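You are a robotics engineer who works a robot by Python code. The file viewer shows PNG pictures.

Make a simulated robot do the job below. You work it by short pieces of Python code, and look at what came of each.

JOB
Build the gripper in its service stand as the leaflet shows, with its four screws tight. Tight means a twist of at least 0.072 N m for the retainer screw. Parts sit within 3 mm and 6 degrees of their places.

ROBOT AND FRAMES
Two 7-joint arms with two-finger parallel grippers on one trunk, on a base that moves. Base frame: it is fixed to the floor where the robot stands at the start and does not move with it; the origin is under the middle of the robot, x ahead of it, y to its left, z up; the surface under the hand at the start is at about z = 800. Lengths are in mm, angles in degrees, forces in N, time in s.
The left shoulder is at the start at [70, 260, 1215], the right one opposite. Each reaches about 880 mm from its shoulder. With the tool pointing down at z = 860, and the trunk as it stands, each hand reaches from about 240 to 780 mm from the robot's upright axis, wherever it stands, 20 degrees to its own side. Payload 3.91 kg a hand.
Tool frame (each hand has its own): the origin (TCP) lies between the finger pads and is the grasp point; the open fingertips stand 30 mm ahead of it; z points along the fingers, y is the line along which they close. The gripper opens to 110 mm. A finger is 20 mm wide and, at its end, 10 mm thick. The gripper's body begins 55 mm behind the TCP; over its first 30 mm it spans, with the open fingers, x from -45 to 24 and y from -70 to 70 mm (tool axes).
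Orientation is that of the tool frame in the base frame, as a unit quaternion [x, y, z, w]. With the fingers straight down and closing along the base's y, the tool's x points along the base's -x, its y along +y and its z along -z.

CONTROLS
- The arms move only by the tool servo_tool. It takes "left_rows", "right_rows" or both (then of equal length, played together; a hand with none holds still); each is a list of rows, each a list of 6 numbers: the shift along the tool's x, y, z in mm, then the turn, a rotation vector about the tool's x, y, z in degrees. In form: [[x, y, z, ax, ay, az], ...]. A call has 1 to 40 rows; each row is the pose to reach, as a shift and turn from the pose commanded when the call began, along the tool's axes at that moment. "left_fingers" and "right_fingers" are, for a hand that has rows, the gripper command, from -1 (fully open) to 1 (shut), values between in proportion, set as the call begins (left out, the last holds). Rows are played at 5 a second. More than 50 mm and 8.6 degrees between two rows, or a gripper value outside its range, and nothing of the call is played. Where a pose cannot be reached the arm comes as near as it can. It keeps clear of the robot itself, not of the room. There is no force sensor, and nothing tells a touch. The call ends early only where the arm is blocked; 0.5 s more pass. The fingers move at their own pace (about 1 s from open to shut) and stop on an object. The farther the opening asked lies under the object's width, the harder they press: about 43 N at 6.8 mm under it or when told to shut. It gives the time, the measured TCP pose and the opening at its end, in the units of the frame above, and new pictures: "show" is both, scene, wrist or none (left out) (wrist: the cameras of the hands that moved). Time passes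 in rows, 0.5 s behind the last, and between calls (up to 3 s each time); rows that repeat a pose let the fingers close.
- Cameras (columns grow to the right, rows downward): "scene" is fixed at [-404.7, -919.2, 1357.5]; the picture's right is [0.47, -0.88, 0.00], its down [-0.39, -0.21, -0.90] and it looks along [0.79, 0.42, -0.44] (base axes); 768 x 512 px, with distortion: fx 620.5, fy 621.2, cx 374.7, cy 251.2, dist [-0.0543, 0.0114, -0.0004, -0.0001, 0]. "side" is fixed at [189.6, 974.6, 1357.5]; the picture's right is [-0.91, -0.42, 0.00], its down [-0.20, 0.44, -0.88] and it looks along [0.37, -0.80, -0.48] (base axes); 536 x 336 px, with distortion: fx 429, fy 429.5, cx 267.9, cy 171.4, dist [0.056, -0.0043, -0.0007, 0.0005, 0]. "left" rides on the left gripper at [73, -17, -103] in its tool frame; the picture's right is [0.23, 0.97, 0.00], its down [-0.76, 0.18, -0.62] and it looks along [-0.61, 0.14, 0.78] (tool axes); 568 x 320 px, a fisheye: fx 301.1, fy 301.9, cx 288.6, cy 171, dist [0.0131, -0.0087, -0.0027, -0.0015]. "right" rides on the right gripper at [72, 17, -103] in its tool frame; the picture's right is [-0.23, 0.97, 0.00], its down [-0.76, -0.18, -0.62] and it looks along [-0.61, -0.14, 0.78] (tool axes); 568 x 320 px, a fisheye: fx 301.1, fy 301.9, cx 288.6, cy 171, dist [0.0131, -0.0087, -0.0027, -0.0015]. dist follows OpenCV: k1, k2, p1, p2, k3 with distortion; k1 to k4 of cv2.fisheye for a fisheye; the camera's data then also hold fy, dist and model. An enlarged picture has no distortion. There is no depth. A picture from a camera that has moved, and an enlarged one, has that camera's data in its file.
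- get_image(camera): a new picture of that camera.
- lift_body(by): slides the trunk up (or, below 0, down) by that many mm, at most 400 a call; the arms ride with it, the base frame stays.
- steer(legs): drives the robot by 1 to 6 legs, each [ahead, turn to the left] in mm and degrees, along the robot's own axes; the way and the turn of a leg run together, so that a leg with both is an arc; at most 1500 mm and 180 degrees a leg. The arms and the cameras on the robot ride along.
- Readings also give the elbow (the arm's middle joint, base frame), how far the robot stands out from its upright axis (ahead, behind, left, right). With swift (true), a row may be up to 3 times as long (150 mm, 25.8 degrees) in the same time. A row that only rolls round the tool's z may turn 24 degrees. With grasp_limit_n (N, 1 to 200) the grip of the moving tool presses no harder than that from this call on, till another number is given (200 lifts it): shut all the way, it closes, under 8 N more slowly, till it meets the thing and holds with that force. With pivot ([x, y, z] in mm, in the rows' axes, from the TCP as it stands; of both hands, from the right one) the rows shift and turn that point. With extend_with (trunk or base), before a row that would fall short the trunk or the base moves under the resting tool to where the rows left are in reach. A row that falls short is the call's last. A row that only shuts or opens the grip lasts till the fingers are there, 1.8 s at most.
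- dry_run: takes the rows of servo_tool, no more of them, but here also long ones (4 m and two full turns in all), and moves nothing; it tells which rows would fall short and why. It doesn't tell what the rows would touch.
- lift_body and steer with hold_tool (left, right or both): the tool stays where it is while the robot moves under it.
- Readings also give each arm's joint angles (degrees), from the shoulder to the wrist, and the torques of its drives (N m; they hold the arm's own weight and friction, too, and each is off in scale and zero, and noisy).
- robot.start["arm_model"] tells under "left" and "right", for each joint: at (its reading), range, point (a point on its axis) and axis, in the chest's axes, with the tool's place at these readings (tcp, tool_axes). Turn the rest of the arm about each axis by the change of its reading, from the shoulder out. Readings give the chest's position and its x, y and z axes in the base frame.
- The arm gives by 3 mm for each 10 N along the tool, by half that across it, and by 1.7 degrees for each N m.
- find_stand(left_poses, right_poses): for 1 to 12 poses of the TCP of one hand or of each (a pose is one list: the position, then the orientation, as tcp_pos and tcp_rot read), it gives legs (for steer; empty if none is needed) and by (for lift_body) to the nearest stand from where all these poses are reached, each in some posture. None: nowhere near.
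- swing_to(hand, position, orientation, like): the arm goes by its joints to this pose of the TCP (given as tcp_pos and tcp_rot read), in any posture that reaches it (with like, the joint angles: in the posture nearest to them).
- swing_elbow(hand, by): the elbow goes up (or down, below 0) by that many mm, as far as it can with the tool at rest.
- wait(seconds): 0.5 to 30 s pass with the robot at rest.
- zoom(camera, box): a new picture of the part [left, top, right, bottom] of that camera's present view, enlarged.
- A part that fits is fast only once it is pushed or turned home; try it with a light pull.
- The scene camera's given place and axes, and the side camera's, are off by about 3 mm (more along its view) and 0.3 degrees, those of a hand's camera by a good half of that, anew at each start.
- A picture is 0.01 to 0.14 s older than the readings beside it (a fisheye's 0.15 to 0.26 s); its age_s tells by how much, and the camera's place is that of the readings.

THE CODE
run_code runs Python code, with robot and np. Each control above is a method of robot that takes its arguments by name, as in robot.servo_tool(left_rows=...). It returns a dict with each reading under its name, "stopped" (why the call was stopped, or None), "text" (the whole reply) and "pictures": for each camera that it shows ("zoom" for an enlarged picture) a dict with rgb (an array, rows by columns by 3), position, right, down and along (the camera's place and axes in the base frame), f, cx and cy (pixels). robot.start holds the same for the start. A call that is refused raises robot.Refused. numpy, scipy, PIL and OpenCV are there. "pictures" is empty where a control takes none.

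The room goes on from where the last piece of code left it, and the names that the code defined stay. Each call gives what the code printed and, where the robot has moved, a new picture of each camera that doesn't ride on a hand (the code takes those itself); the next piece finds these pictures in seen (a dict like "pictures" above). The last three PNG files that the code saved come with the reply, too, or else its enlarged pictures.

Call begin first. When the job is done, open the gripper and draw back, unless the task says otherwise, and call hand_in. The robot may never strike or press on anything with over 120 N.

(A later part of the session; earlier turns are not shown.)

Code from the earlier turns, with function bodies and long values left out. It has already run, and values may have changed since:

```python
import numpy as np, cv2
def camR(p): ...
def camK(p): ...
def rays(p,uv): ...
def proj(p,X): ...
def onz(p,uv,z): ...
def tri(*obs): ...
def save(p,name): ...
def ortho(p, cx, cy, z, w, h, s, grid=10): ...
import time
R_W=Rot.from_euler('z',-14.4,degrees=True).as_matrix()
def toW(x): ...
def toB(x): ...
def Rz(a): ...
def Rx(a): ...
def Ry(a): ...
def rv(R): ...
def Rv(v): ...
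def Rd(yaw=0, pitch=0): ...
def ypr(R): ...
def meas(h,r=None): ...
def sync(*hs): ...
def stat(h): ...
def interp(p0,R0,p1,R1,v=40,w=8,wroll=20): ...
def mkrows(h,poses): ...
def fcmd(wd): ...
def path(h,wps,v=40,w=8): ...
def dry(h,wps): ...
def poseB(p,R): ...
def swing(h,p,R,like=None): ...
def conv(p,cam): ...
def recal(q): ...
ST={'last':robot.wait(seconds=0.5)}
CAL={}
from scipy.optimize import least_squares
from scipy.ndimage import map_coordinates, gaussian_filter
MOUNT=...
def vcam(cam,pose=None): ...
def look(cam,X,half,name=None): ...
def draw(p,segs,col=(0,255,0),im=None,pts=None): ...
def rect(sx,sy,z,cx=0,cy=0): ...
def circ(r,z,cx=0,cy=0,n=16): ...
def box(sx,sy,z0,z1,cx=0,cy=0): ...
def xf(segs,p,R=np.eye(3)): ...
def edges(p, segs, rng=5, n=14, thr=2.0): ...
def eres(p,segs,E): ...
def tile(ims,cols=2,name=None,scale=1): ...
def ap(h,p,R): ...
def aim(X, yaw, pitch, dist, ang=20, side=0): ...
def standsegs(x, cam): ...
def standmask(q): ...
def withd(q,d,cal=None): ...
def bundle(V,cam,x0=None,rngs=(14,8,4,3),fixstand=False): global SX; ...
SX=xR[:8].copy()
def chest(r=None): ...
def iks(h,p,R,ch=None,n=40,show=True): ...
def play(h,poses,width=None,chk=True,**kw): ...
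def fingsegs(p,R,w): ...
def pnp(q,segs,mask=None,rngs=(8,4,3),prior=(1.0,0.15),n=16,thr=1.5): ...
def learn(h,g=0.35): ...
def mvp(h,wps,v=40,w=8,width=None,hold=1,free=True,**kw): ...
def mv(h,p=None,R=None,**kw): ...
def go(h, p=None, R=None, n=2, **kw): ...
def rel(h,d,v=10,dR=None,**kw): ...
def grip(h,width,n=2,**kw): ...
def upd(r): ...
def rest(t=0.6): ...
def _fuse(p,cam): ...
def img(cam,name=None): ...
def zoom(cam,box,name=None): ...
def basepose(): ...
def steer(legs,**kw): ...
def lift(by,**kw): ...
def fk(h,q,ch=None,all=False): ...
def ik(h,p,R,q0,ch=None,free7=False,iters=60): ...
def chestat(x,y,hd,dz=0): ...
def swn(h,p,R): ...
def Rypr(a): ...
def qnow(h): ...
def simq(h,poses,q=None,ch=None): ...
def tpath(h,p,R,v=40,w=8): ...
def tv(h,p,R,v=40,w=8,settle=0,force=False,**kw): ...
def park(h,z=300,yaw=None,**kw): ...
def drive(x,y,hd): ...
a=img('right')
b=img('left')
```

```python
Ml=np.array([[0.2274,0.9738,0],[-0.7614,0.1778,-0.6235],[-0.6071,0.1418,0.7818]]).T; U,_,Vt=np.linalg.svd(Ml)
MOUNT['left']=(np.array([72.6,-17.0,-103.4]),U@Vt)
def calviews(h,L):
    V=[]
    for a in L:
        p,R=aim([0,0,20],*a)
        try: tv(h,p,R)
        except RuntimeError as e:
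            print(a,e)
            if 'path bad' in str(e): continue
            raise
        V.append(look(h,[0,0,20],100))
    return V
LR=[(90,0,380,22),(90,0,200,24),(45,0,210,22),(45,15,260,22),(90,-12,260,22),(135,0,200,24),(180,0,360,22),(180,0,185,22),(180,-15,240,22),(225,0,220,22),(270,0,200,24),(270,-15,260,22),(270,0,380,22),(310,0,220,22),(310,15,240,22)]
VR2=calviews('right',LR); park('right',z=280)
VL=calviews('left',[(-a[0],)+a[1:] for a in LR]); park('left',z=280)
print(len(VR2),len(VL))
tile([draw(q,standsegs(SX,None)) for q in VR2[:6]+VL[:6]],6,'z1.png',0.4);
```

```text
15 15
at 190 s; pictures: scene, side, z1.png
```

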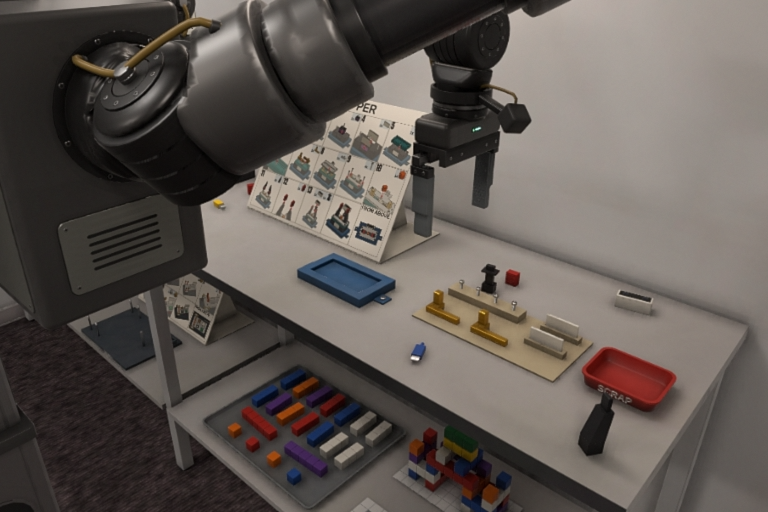

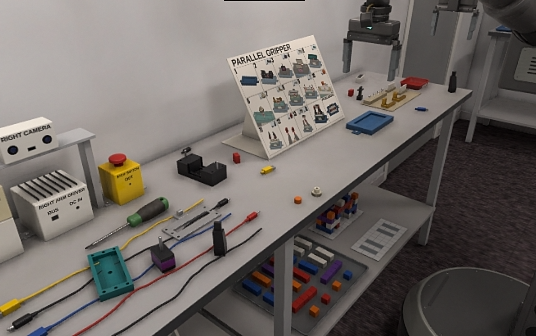

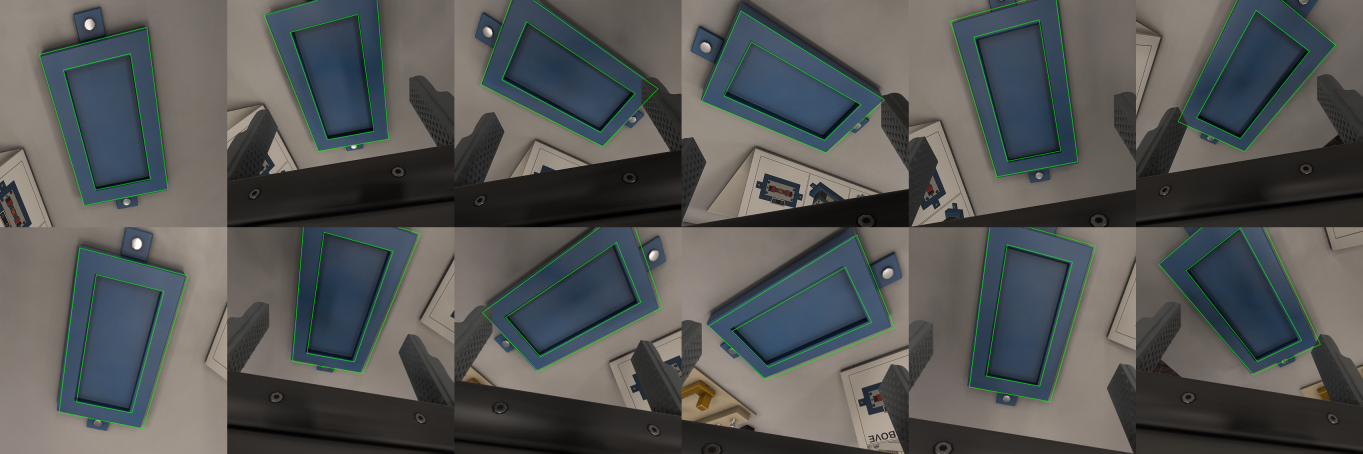

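```python
from scipy.sparse import lil_matrix
def pack(segs,E):
    I=np.array([e[0] for e in E]); T=np.array([e[1] for e in E])[:,None]
    return I,T,np.array([e[2] for e in E]),np.array([e[3] for e in E])
def bundle2(V,x=None,rngs=(8,5,3,2.5)):
    n=len(V); ci={'right':8,'left':14}
    if x is None: x=np.r_[SX,CAL['right'][0]*0.5,CAL['right'][1],np.zeros(6),np.zeros(6*n)]
    for q in V:
        if '_g' not in q: q['_g']=gaussian_filter(q['rgb'].astype(np.float32),(0.8,0.8,0))
    def cam(k,x):
        q=V[k]; i=ci[q['cam']]; return withd(q,x[20+6*k:26+6*k],(x[i:i+3],x[i+3:i+6]))
    for rng in rngs:
        EE=[]
        for k in range(n):
            c=cam(k,x); m=standmask(c); S_=standsegs(x[:8],c); EE.append(pack(S_,[e for e in edges(c,S_,rng,16,1.5) if m[e[0]]]))
        def res(k,x,A,B):
            I,T,U,N=EE[k]; return ((proj(cam(k,x),A[I]+(B[I]-A[I])*T)-U)*N).sum(1)
        def fk_(k,x,A,B):
            d=x[20+6*k:26+6*k]; r=res(k,x,A,B)/0.6
            return np.r_[np.sign(r)*np.sqrt(np.log1p(r*r)), d[:3]/0.45, d[3:]/0.05]
        def AB(x):
            S_=standsegs(x[:8],None); return np.array([s[0] for s in S_]),np.array([s[1] for s in S_])
        def f(x):
            A,B=AB(x); return np.concatenate([fk_(k,x,A,B) for k in range(n)]+[x[8:11]/2.5,x[11:14]/0.25,x[14:17]/2.5,x[17:20]/0.25])
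        offs=np.cumsum([0]+[len(EE[k][0])+6 for k in range(n)])
        def jac(x):
            f0=f(x); J=np.zeros((len(f0),len(x)))
            for i in range(20):
                y=x.copy(); y[i]+=1e-4; J[:,i]=(f(y)-f0)/1e-4
            for j in range(6):
                y=x.copy(); y[20+j::6]+=1e-4; d=(f(y)-f0)/1e-4
                for k in range(n): J[offs[k]:offs[k+1],20+6*k+j]=d[offs[k]:offs[k+1]]
            return J
        s=least_squares(f,x,jac,max_nfev=14); x=s.x; A,B=AB(x)
        print(rng,'stand',x[:8],'R',x[8:14],'L',x[14:20])
    print('med',np.array([np.median(np.abs(res(k,x,A,B))) for k in range(n)]))
    print('sd',np.sqrt(np.diag(np.linalg.inv(s.jac.T@s.jac)))[:20]); print('pose sd',x[20:].reshape(-1,6).std(0))
    return x,[cam(k,x) for k in range(n)]
t=time.time(); xB,CV=bundle2(VR2+VL); print(time.time()-t)
tile([draw(CV[k],standsegs(xB[:8],None)) for k in(2,7,17,22)],2,'z1.png');
```

```text
8 stand [  1.08   2.85  -0.45  15.55  93.85 159.72  60.34 126.3 ] R [ 0.51 -0.41  0.03 -0.06  0.09  0.24] L [ 1.77 -0.77  1.25  0.2   0.07  0.11]
5 stand [  1.09   2.87  -0.41  15.33  93.77 159.62  60.34 126.25] R [ 0.48 -0.5   0.2  -0.05  0.1   0.22] L [ 1.92 -1.05  1.5   0.17  0.05  0.07]
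3 stand [  1.09   2.88  -0.4   15.42  93.69 159.55  60.33 126.2 ] R [ 0.6  -0.29  0.2  -0.01  0.08  0.21] L [ 1.93 -0.98  1.51  0.18  0.05  0.06]
2.5 stand [  1.1    2.88  -0.42  15.36  93.68 159.56  60.33 126.2 ] R [ 0.53 -0.41  0.25 -0.03  0.09  0.23] L [ 1.92 -0.99  1.57  0.19  0.05  0.07]
med [0.23 0.1  0.14 0.23 0.08 0.21 0.39 0.29 0.11 0.13 0.22 0.2  0.24 0.24 0.27 0.3  0.21 0.16 0.25 0.28 0.2  0.33 0.34 0.18 0.17 0.09 0.14 0.17 0.18 0.13]
sd [0.1  0.09 0.11 0.62 0.13 0.22 0.09 0.18 0.3  0.45 0.58 0.04 0.08 0.09 0.3  0.45 0.58 0.04 0.08 0.09]
pose sd [0.35 0.39 0.44 0.03 0.03 0.02]
15.298411130905151
at 190 s; pictures: z1.png
```

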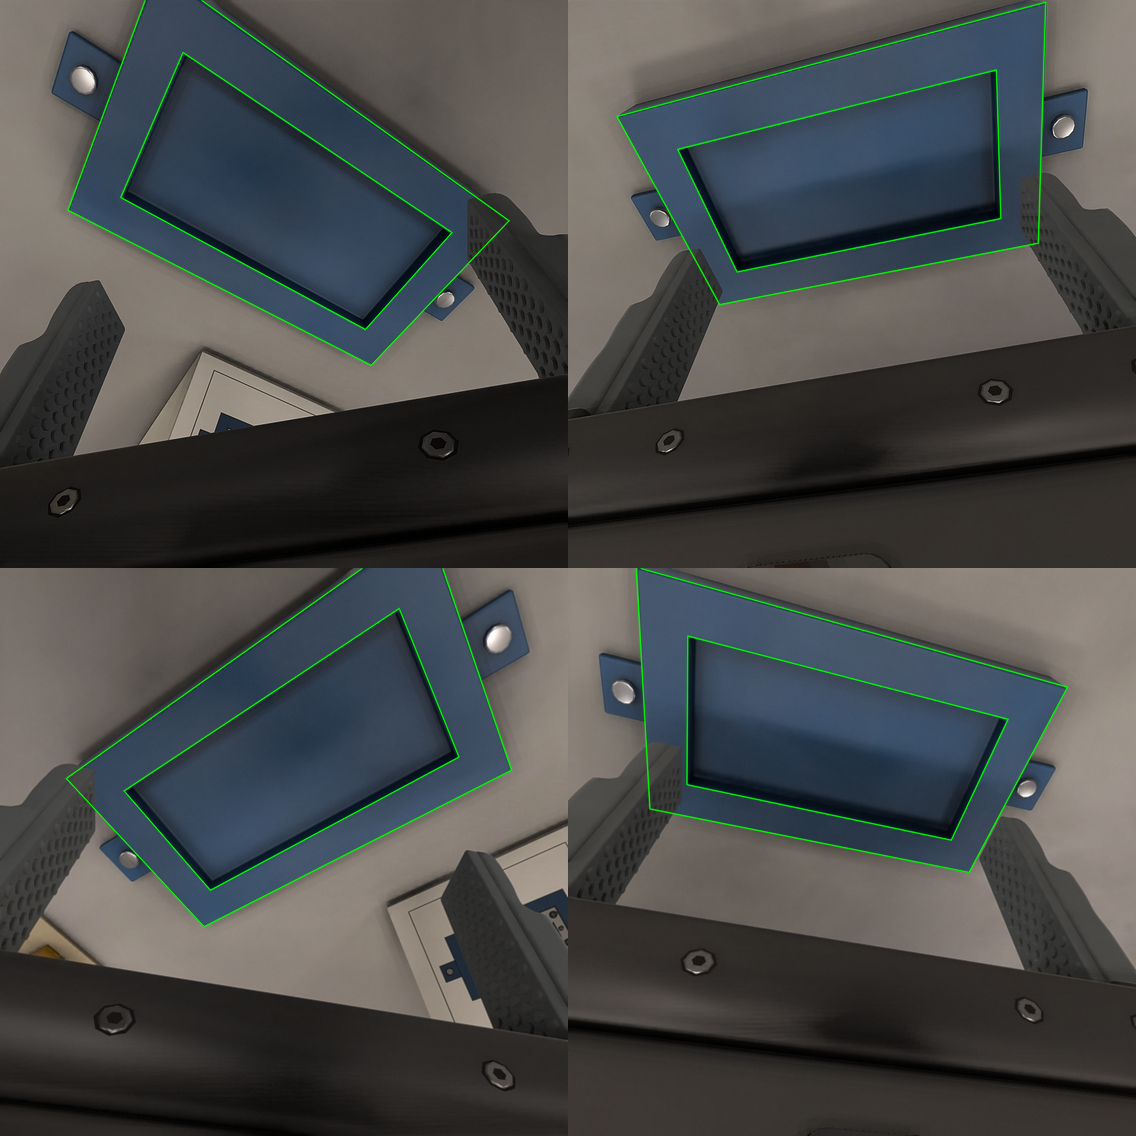

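```python
SX=xB[:8].copy(); CAL['right']=(xB[8:11].copy(),xB[11:14].copy()); CAL['left']=(xB[14:17].copy(),xB[17:20].copy())
def toolcam(q):
    t,Rc=MOUNT[q['cam']]; c=dict(q); c['pos0']=t.copy(); c['R0']=Rc.copy(); return recal(c)
def lookt(h,loc,half,name=None):
    c=vcam(h,(np.zeros(3),np.eye(3))); uv=proj(c,loc)[0]; s=half/np.linalg.norm(np.asarray(loc)-c['position'])*c['f']
    u=np.clip(uv[0],s,568-s); v=np.clip(uv[1],s,320-s)
    return zoom(h,[u-s,v-s,u+s,v+s],name)
FV={}
for h in('right','left'):
    tv(h,[-60,-130 if h=='right' else 130,150],Rd(90 if h=='right' else -90))
    ims=[]
    for w in(110,20):
        ww=grip(h,w,8); print(h,ww)
        if w==110: qs=[lookt(h,[0,55,12],27),lookt(h,[0,-55,12],27)]
        else: qs=[lookt(h,[0,0,12],27)]
        for q in qs:
            FV.setdefault(h,[]).append(q); ims.append(draw(toolcam(q),fingsegs(np.zeros(3),np.eye(3),ww)))
    tile(ims,3,'z_%s.png'%h,0.85)
```

```text
right 110.0
right 20.0
left 110.0
left 20.4
at 205 s; pictures: scene, side, z_right.png, z_left.png
```

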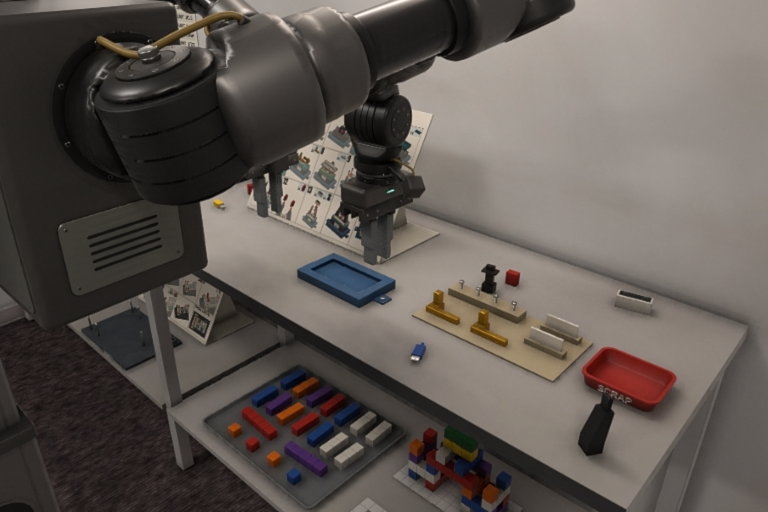

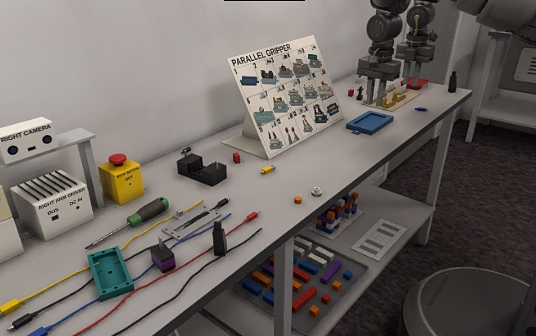

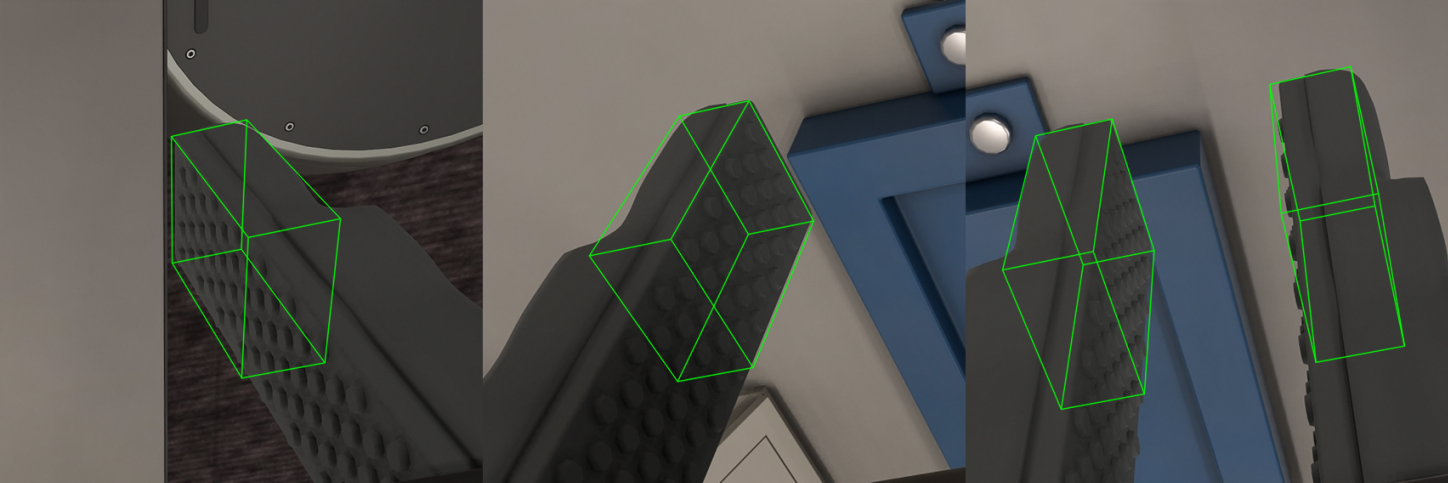

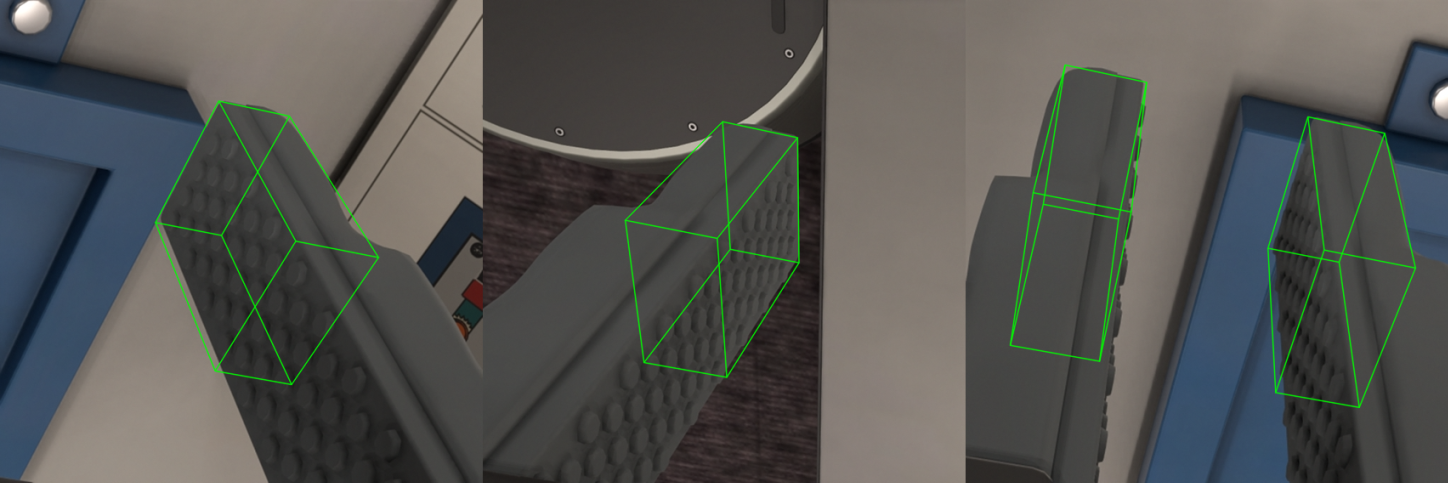

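```python
def scanz(views,segf,zs,sel):
    out=[]
    for z in zs:
        tot=[]
        for c in views:
            S_=segf(z)
            for i,(a,b) in enumerate(S_):
                if not sel(c,a,b): continue
                X=a+(b-a)*np.linspace(0.1,0.9,20)[:,None]; u=proj(c,X); u2=proj(c,X+[0,0,0.25]); u1=proj(c,X-[0,0,0.25])
                ok=(u[:,0]>3)&(u[:,0]<564)&(u[:,1]>3)&(u[:,1]<564)
                if ok.sum()<5: continue
                g=c['_g']; v=lambda w:np.stack([map_coordinates(g[...,k],[w[ok,1],w[ok,0]],order=1) for k in range(3)],1)
                tot.append(np.linalg.norm(v(u2)-v(u1),axis=1).mean())
        out.append(np.mean(tot))
    return np.array(out)
def selo(sg):
    def f(c,a,b):
        n=sg*np.cross(b-a,[0,0,1]); n/=np.linalg.norm(n); d=c['position']-(a+b)/2; return n@d/np.linalg.norm(d)>0.3
    return f
zs=np.arange(-10,14,0.25)
o=scanz(CV,lambda z:xf(rect(SX[4],SX[5],z),[SX[0],SX[1],0],Rz(SX[2])),zs,selo(1)); print('table',zs[o.argmax()],o.max())
o=scanz(CV,lambda z:xf(rect(SX[6],SX[7],z),[SX[0],SX[1],0],Rz(SX[2])),zs,selo(-1)); print('pocket',zs[o.argmax()],o.max()); print(np.c_[zs,o][50:80].T)
```

```text
numpy/_core/fromnumeric.py:3860: RuntimeWarning: Mean of empty slice.
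  return _methods._mean(a, axis=axis, dtype=dtype,
numpy/_core/_methods.py:144: RuntimeWarning: invalid value encountered in scalar divide
  ret = ret.dtype.type(ret / rcount)
table -10.0 nan
pocket 7.25 10.378163
[[ 2.5   2.75  3.    3.25  3.5   3.75  4.    4.25  4.5   4.75  5.    5.25  5.5   5.75  6.    6.25  6.5   6.75  7.    7.25  7.5   7.75  8.    8.25  8.5   8.75
   9.    9.25  9.5   9.75]
 [ 1.52  1.53  1.55  1.55  1.55  1.57  1.59  1.67  1.86  2.16  2.53  2.99  3.63  4.42  5.37  6.43  7.71  9.05 10.   10.38 10.1   9.13  7.66  5.91  4.19  2.72
   1.63  0.94  0.7   0.75]]
at 205 s; pictures: none, as the robot has not moved
```

```python
park('right',z=280,width=110); park('left',z=280,width=110)
S_=standsegs(SX,None)
out=[]
for cam in('scene','side'):
    q=look(cam,[0,0,10],62 if cam=='scene' else 95)
    print(cam,proj(q,[s[0] for s in S_[:4]]))
    c,d,e=pnp(q,S_,None,rngs=(20,10,5,3),prior=(3,0.3),n=20); print(cam,d,e)
    out.append(draw(c,S_+xf(rect(SX[4],SX[5],-4.6),[SX[0],SX[1],0],Rz(SX[2])))); globals()['c_'+cam]=c
    zs=np.arange(-10,5,0.25); c['_g']=q['_g']
    o=scanz([c],lambda z:xf(rect(SX[4],SX[5],z),[SX[0],SX[1],0],Rz(SX[2])),zs,selo(1)) if cam=='scene' else o
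    if cam=='scene': print(zs[o.argmax()])
tile(out,2,'z1.png');
```

```text
scene [[476.99 418.54]
 [752.47 269.87]
 [289.56  64.57]
 [ 12.75 189.61]]
scene [-3.24  0.43  0.56 -0.11  0.12 -0.11] 0.6531958720197335
-5.25
side [[409.24 135.43]
 [258.15  97.71]
 [116.76 178.6 ]
 [274.36 222.38]]
side [-3.64  3.62 -1.01 -0.03 -0.26 -0.04] 0.2588876058195129
at 211 s; pictures: scene, side, z1.png
```

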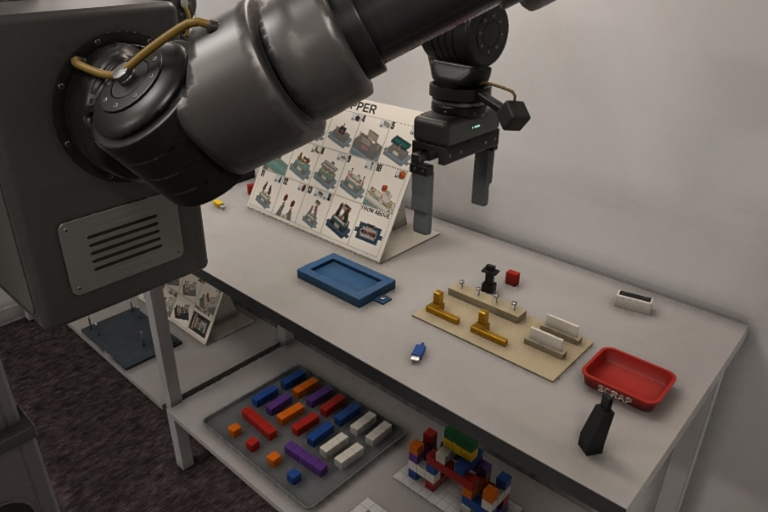

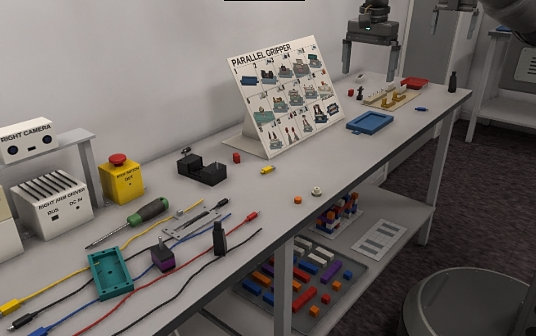

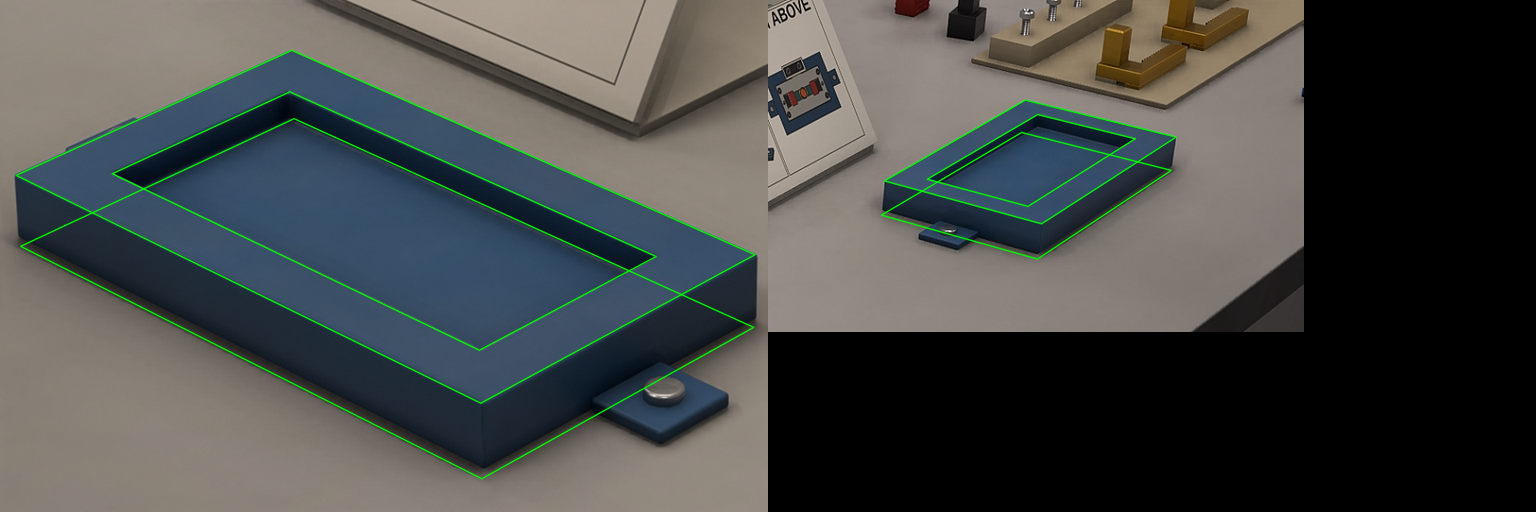

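```python
for cam,c in(('scene',c_scene),('side',c_side)):
    R0=c['R0']; CAL[cam]=(R0.T@(c['position']-c['pos0']),rv(R0.T@camR(c)))
O_W=toB([SX[0],SX[1],-1.8]); R_W=R_W@Rz(SX[2]); YAW0=14.4-SX[2]
def basepose():
    x,y,a=ST['last']['robot x, y, heading']; w=toW([x,y,800]); return np.array([w[0],w[1],a+YAW0])
SX=np.array([0,0,0,17.2,93.68,159.56,60.33,126.2]); sync(); FIX={}
F={}
for c in('scene','side'):
    q=img(c); q.pop('rgb'); F[c]=q
FIX=F
print(O_W,YAW0,CAL,basepose())
# leaflet close-ups
def leaf(s,Y): return np.array([108+0.455*s,Y,0.89*s])
X=leaf(120,220); p,R=aim(X,-5,35,300,26); print(p, tpath('left',p,R)[:4])
```

```text
[ 443.28 -402.89  798.2 ] 14.815830353355711 {'right': (array([ 0.53, -0.41,  0.25]), array([-0.03,  0.09,  0.23])), 'left': (array([ 1.92, -0.99,  1.57]), array([0.19, 0.05, 0.07])), 'scene': (array([-2.51,  0.42, -2.13]), array([-0.16,  0.1 ,  0.05])), 'side': (array([ 0.54,  3.33, -3.99]), array([ 0.19, -0.06,  0.18]))} [-513.62   -7.19    0.72]
[ 18.82 232.58 209.17] (np.float64(0.5119288527222352), np.float64(12.63873665403014), np.float64(3.4524029991625334e-13), array([ 112.54,   35.55, -120.78,  127.83,  -60.66,  -30.45,  171.49]))
at 211 s; pictures: none, as the robot has not moved
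```

```python
X=leaf(130,225); p,R=aim(X,-14,35,330,24); tv('left',p,R); grip('left',110)
q=img('left','z1.png')
```

```text
at 215 s; pictures: scene, side, z1.png
```

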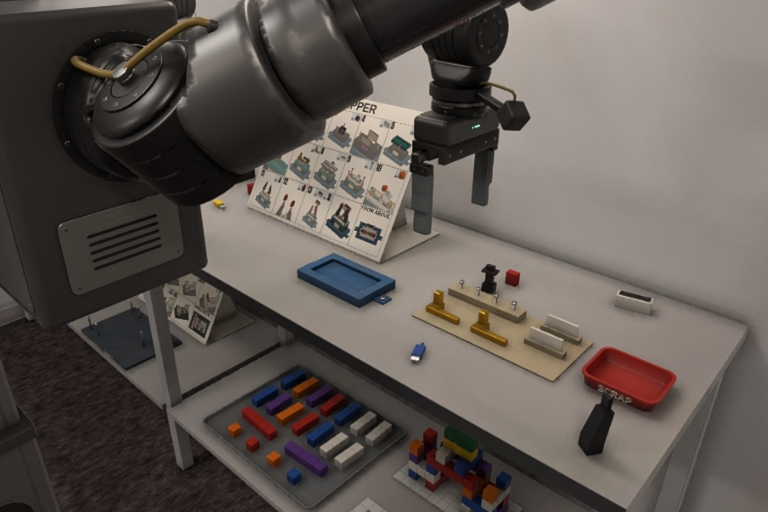

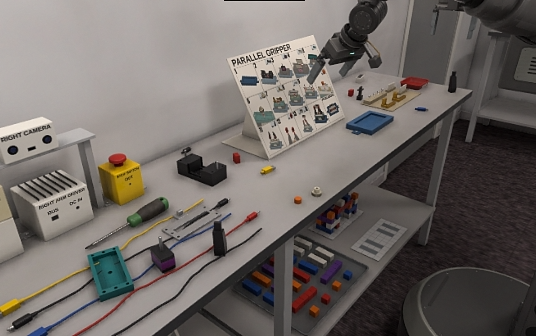

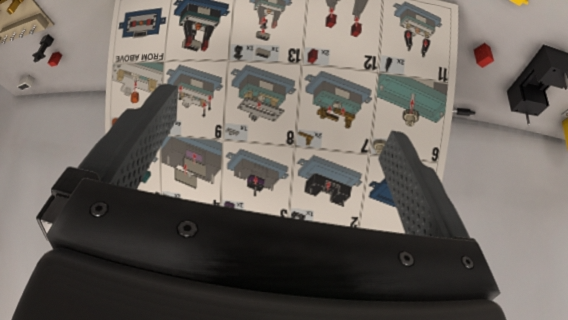

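```python
def zz(b): return np.ascontiguousarray(zoom('left',b)['rgb'][::-1,::-1])
tile([zz([295,145,370,220]),zz([222,140,295,213])],2,'z1.png')
tile([zz([297,68,375,146]),zz([222,62,300,140])],2,'z2.png')
tile([zz([165,0,235,70]),zz([110,0,175,65])],2,'z3.png');
```

```text
at 215 s; pictures: z1.png, z2.png, z3.png
```

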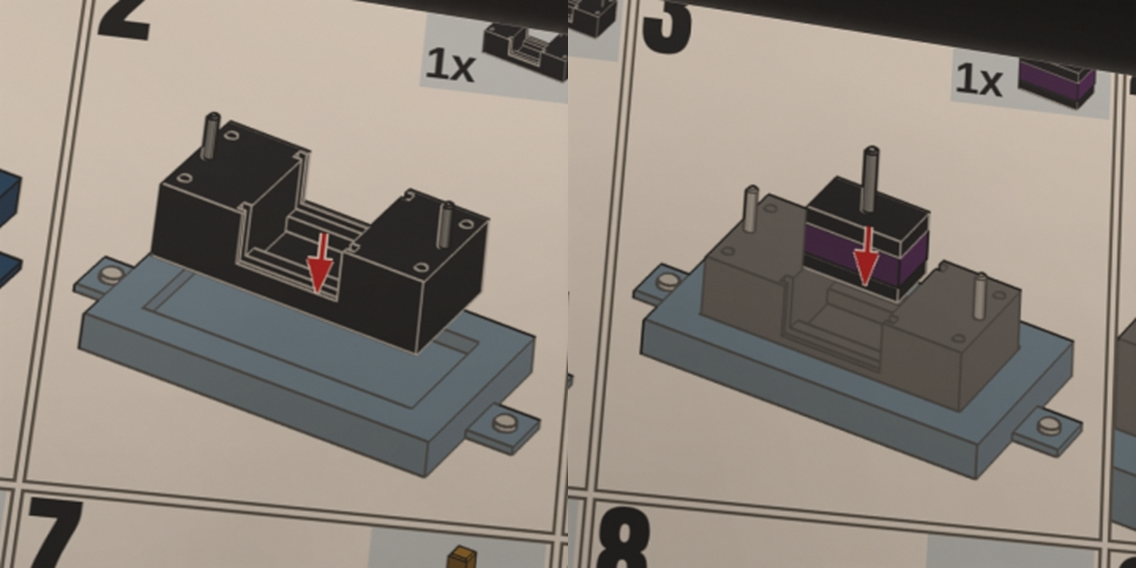

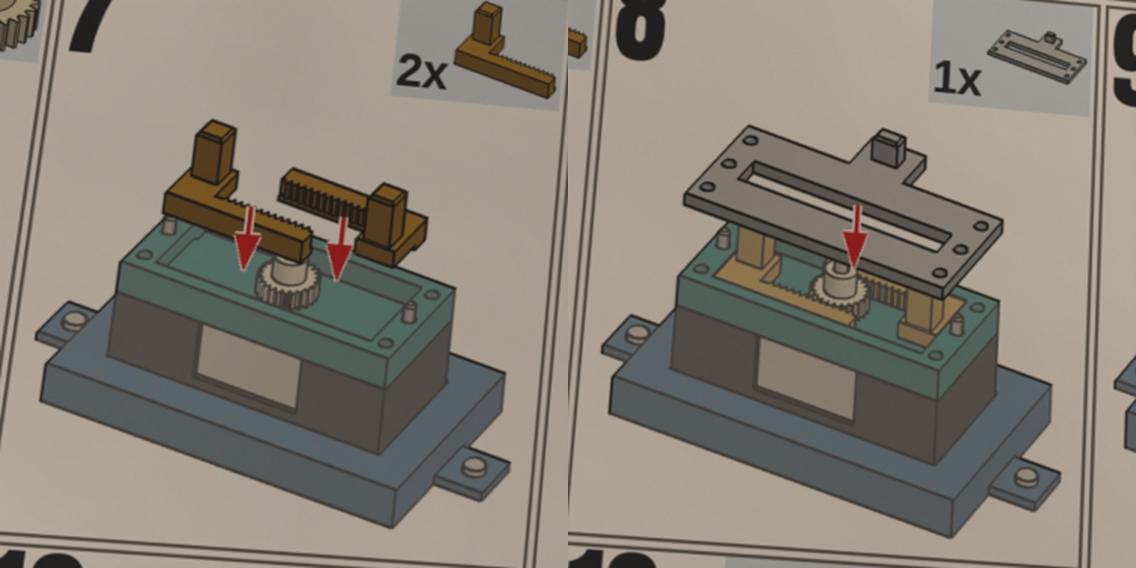

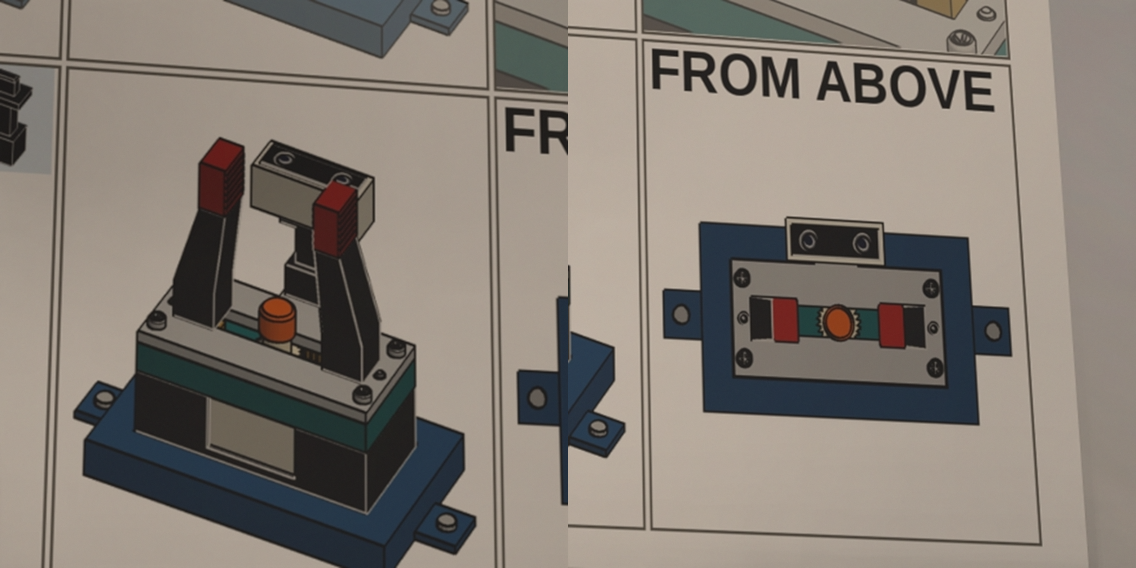

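```python
tile([zz([158,132,228,202]),zz([375,72,450,147])],2,'z1.png')
tile([zz([160,58,232,130]),zz([378,0,455,77])],2,'z2.png')
tile([zz([305,0,378,73]),zz([232,0,302,70])],2,'z3.png');
```

```text
at 215 s; pictures: z1.png, z2.png, z3.png
```

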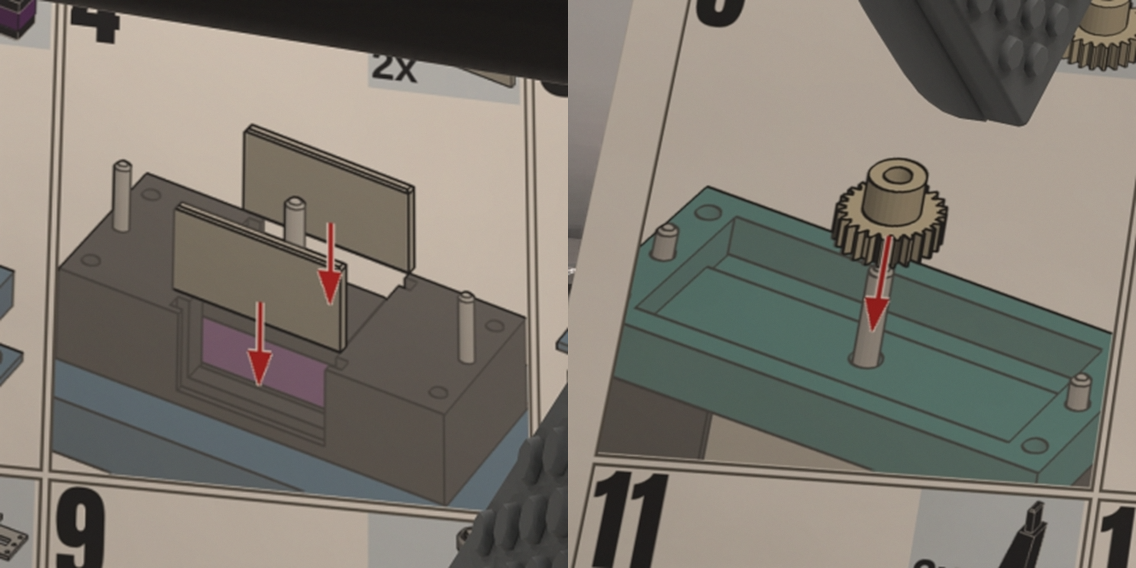

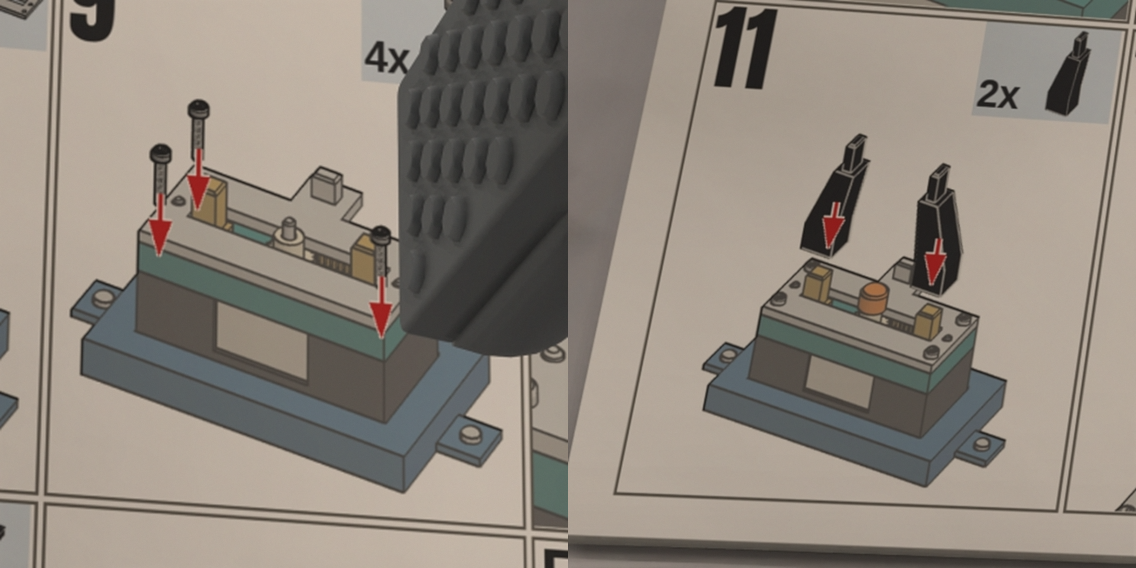

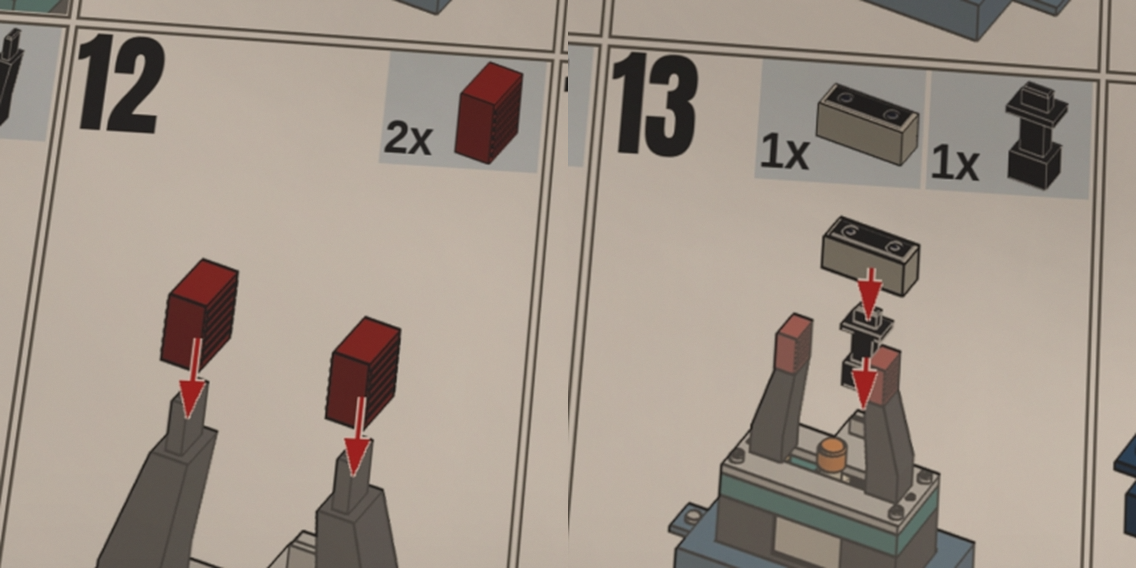

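```python
park('left',z=280)
drive(-505,450,-20)
def views(h,X,L,half,**kw):
    V=[]
    for a in L:
        p,R=aim(X,*a)
        try: tv(h,p,R,**kw)
        except RuntimeError as e:
            print(a,e)
            if 'path bad' in str(e): continue
            raise
        V.append(look(h,X,half))
    return V
tv('left',[130,640,220],Rd(-40)); img('left','z1.png');
```

```text
base [-515.19   -9.47  -91.68]
base [-514.88   -7.52  -90.98]
base [-501.38  447.87  -91.18]
base [-503.2   445.01  -20.48]
at 235 s; pictures: scene, side, z1.png
```

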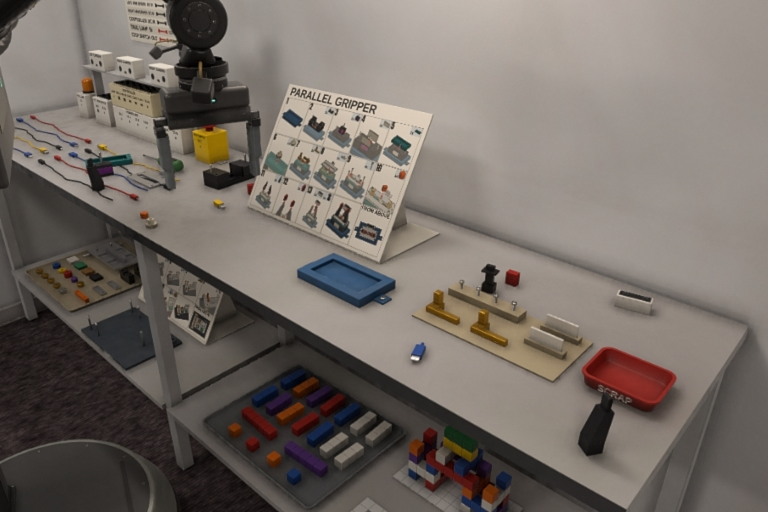

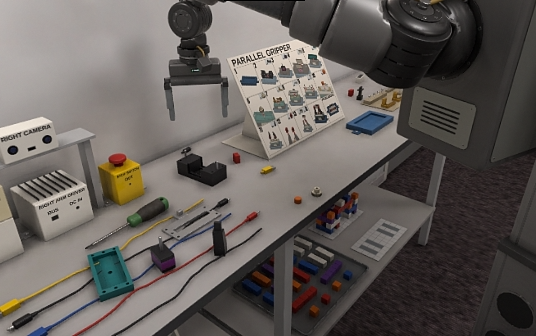

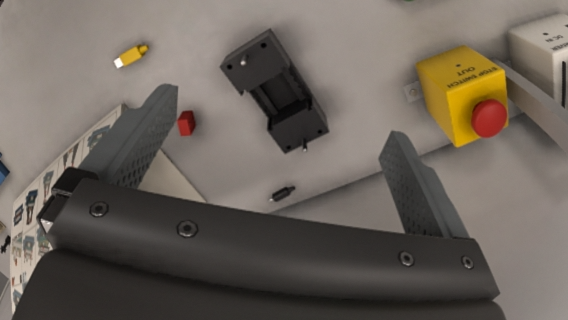

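```python
q=img('left'); X=onz(q,(272,92),20); print(X, onz(q,(186,123),10), onz(q,(488,118),110))
VH=views('left',X,[(-30,5,250,22),(-110,0,250,24),(-190,0,260,24)],75)
def gam(q,g=0.6):
    im=q['rgb'] if isinstance(q,dict) else q
    return (255*(im/255.)**g).astype(np.uint8)
for k,v in enumerate(VH): save(gam(v),'z%d.png'%(k+1))
```

```text
[171.97 600.28  20.  ] [160.48 486.49  10.  ] [240.09 787.8  110.  ]
at 244 s; pictures: scene, side, z1.png, z2.png, z3.png
```

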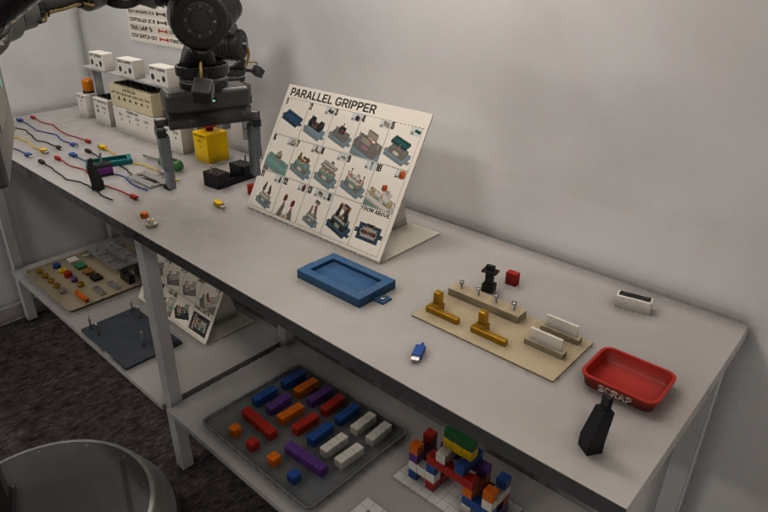

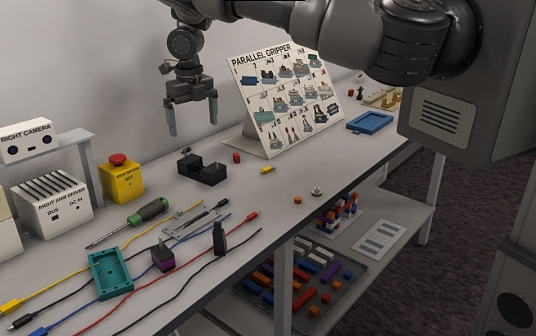

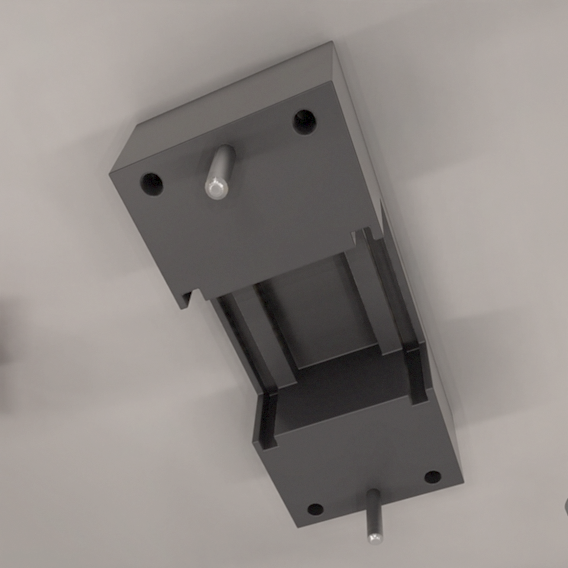

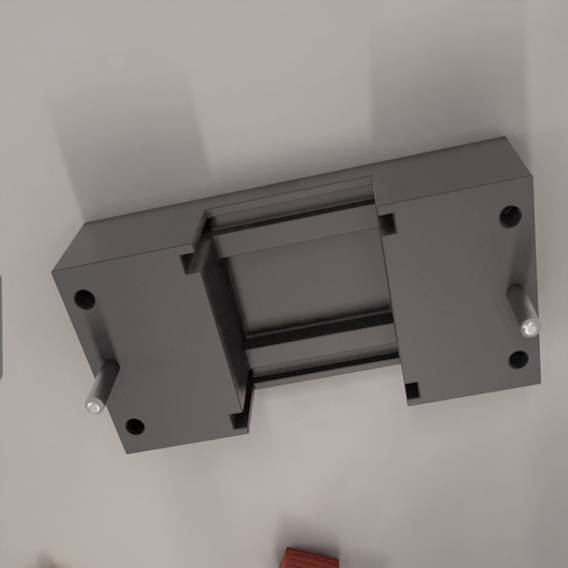

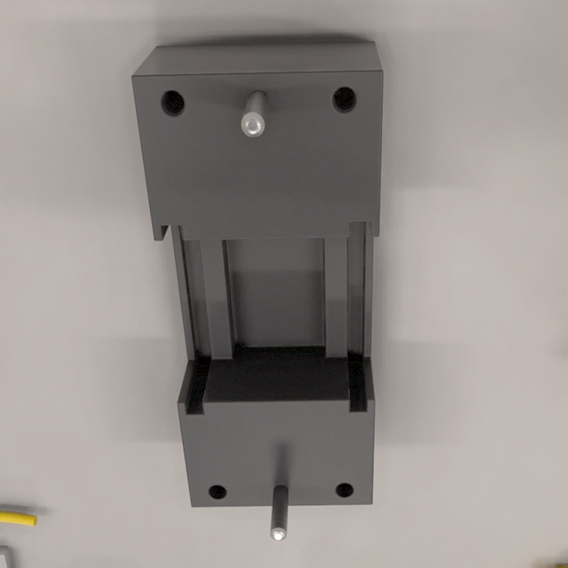

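```python
def tris(V,D_):
    o={}
    for n,us in D_.items():
        X,e=tri(*[(v,u) for v,u in zip(V,us) if u is not None]); o[n]=X; print(n,X,e)
    return o
H=tris(VH,dict(A=[(109,175),(127,453),(373,505)],B=[(333,81),(53,271),(191,507)],C=[(297,527),(541,382),(383,71)],D=[(465,483),(533,176),(132,77)],
 hA=[(151,184),(135,426.5),(345,490)],hB=[(304,122),(84.5,299),(217.5,492)],hC=[(315.5,510),(518.5,359),(344.5,99.5)],hD=[(433,477),(510.5,216),(173,103)],
 pN=[(215,187),(94,406.5),(278,536)],pF=[(375.5,539),(531,327),(253,126)],
 Bb=[(332,41),(86,222),None],Db=[None,(504,137),(157,46)],
 w1=[(182,309),(248,433),(374,402)],w2=[(382,237),(193,245),(178,403)],w3=[(252,443),(408,405),(379,236)],w4=[(433,388),(378,205),(154,240)],
 g1=[(189,292),(230,414),(350,412)],g2=[(355,232),(186,275),(204,413)],g3=[(277,445),(419,381),(353,222)],g4=[(412,405),(383,235),(177,224)],
 s1=[(259,394),(399,365),None],s2=[(426,343),(372,176),None],r1=[(297,382),(395,323),None],r2=[(382,355),(380,231),None],f1=[(300,371),(392,310),None]))
c=np.mean([H[k] for k in 'ABCD'],0); d=(H['C']+H['D']-H['A']-H['B'])/2; yaw=np.degrees(np.arctan2(d[1],d[0])); print(c,yaw)
for k,v in H.items(): print(k,(v-np.r_[c[:2],0])@Rz(yaw))
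```

```text
A [117.62 572.36  39.55] [1.12, 0.58, 0.79]
B [113.66 629.56  39.61] [1.15, 0.92, 0.59]
C [239.91 581.14  39.08] [0.88, 0.82, 0.45]
D [235.74 638.14  39.86] [1.15, 0.9, 0.59]
hA [122.55 581.28  39.4 ] [1.01, 0.7, 0.4]
hB [119.74 621.05  39.55] [0.92, 0.6, 0.46]
hC [233.56 589.5   39.79] [0.84, 0.62, 0.4]
hD [230.7  629.07  39.59] [0.95, 0.75, 0.47]
pN [120.98 601.19  61.42] [0.98, 0.82, 0.38]
pF [232.04 609.3   61.17] [0.94, 0.78, 0.53]
Bb [113.82 629.52   1.3 ] [0.82, 0.82]
Db [235.71 637.48   2.88] [0.05, 0.05]
w1 [154.91 575.43  40.05] [1.24, 0.86, 0.63]
w2 [151.09 631.75  39.55] [1.06, 0.86, 0.44]
w3 [202.4  578.49  39.39] [0.91, 0.61, 0.44]
w4 [198.38 635.58  39.41] [0.83, 0.68, 0.47]
g1 [150.81 581.05  39.61] [0.77, 0.57, 0.54]
g2 [147.87 624.77  39.56] [1.82, 1.11, 0.77]
g3 [205.68 585.46  38.91] [0.95, 0.77, 0.69]
g4 [201.18 628.82  40.06] [0.67, 1.9, 1.46]
s1 [201.44 579.22  14.72] [1.24, 1.24]
s2 [198.24 635.73  14.32] [0.78, 0.78]
r1 [201.32 592.41  13.21] [1.04, 1.04]
r2 [198.97 621.15  14.08] [1.28, 1.28]
f1 [201.04 593.56   7.02] [0.72, 0.72]
[176.73 605.3   39.53] 4.065580996781383
A [-61.3  -28.67  39.55]
B [-61.19  28.67  39.61]
C [ 61.3  -28.58  39.08]
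D [61.19 28.58 39.86]
hA [-55.75 -20.12  39.4 ]
hB [-55.74  19.75  39.55]
hC [ 55.57 -19.79  39.79]
hD [55.51 19.88 39.59]
pN [-55.91  -0.14  61.42]
pF [55.45  0.07 61.17]
Bb [-61.04  28.63   1.3 ]
Db [61.11 27.92  2.88]
w1 [-23.89 -28.24  40.05]
w2 [-23.71  28.2   39.55]
w3 [ 23.7  -28.56  39.39]
w4 [23.74 28.67 39.41]
g1 [-27.57 -22.35  39.61]
g2 [-27.41  21.47  39.56]
g3 [ 27.46 -21.84  38.91]
g4 [26.06 21.73 40.06]
s1 [ 22.8  -27.77  14.72]
s2 [23.61 28.83 14.32]
r1 [ 23.61 -14.59  13.21]
r2 [23.31 14.24 14.08]
f1 [ 23.42 -13.43   7.02]
at 244 s; pictures: none, as the robot has not moved
```

```python
def housing(L=122.8,Wd=57.5,Hh=38.5):
    # local frame: long axis = Y, origin at bottom centre
    s=[]
    for sg in(1,-1):
        s+=box(Wd,L/2-23.75,0,Hh,0,sg*(L/2+23.75)/2)
        for x in(-19.9,19.9): s+=circ(2.6,Hh,x,sg*55.8,10)
        s+=[(np.array([0,sg*55.8,Hh]),np.array([0,sg*55.8,Hh+22]))]
    return s
hc=np.array([176.7,605.3,0]); hy=4.07
g=hc+Rz(hy)@[-35,0,0]
tv('left',g+[0,0,130],Rd(hy),width=82,settle=1)
mv('left',g+[0,0,46],Rd(hy),v=15); go('left',g+[0,0,46],Rd(hy),n=1); stat('left')
q=lookt('left',[0,0,20],55); save(draw(q,xf(housing(),hc+[0,0,1],Rz(hy-90)),im=gam(q)),'z1.png')
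look('side',g+[0,0,30],70,'z2.png');
```

```text
left p [142.78 603.36  46.3 ] ypr [ 4.03  0.12 -0.1 ] w 81.9 q [88.8, 41.4, -115.0, 84.1, -64.2, 1.6, 157.8] dcmd [0.99 0.54 0.3 ]
at 254 s; pictures: scene, side, z1.png, z2.png
```

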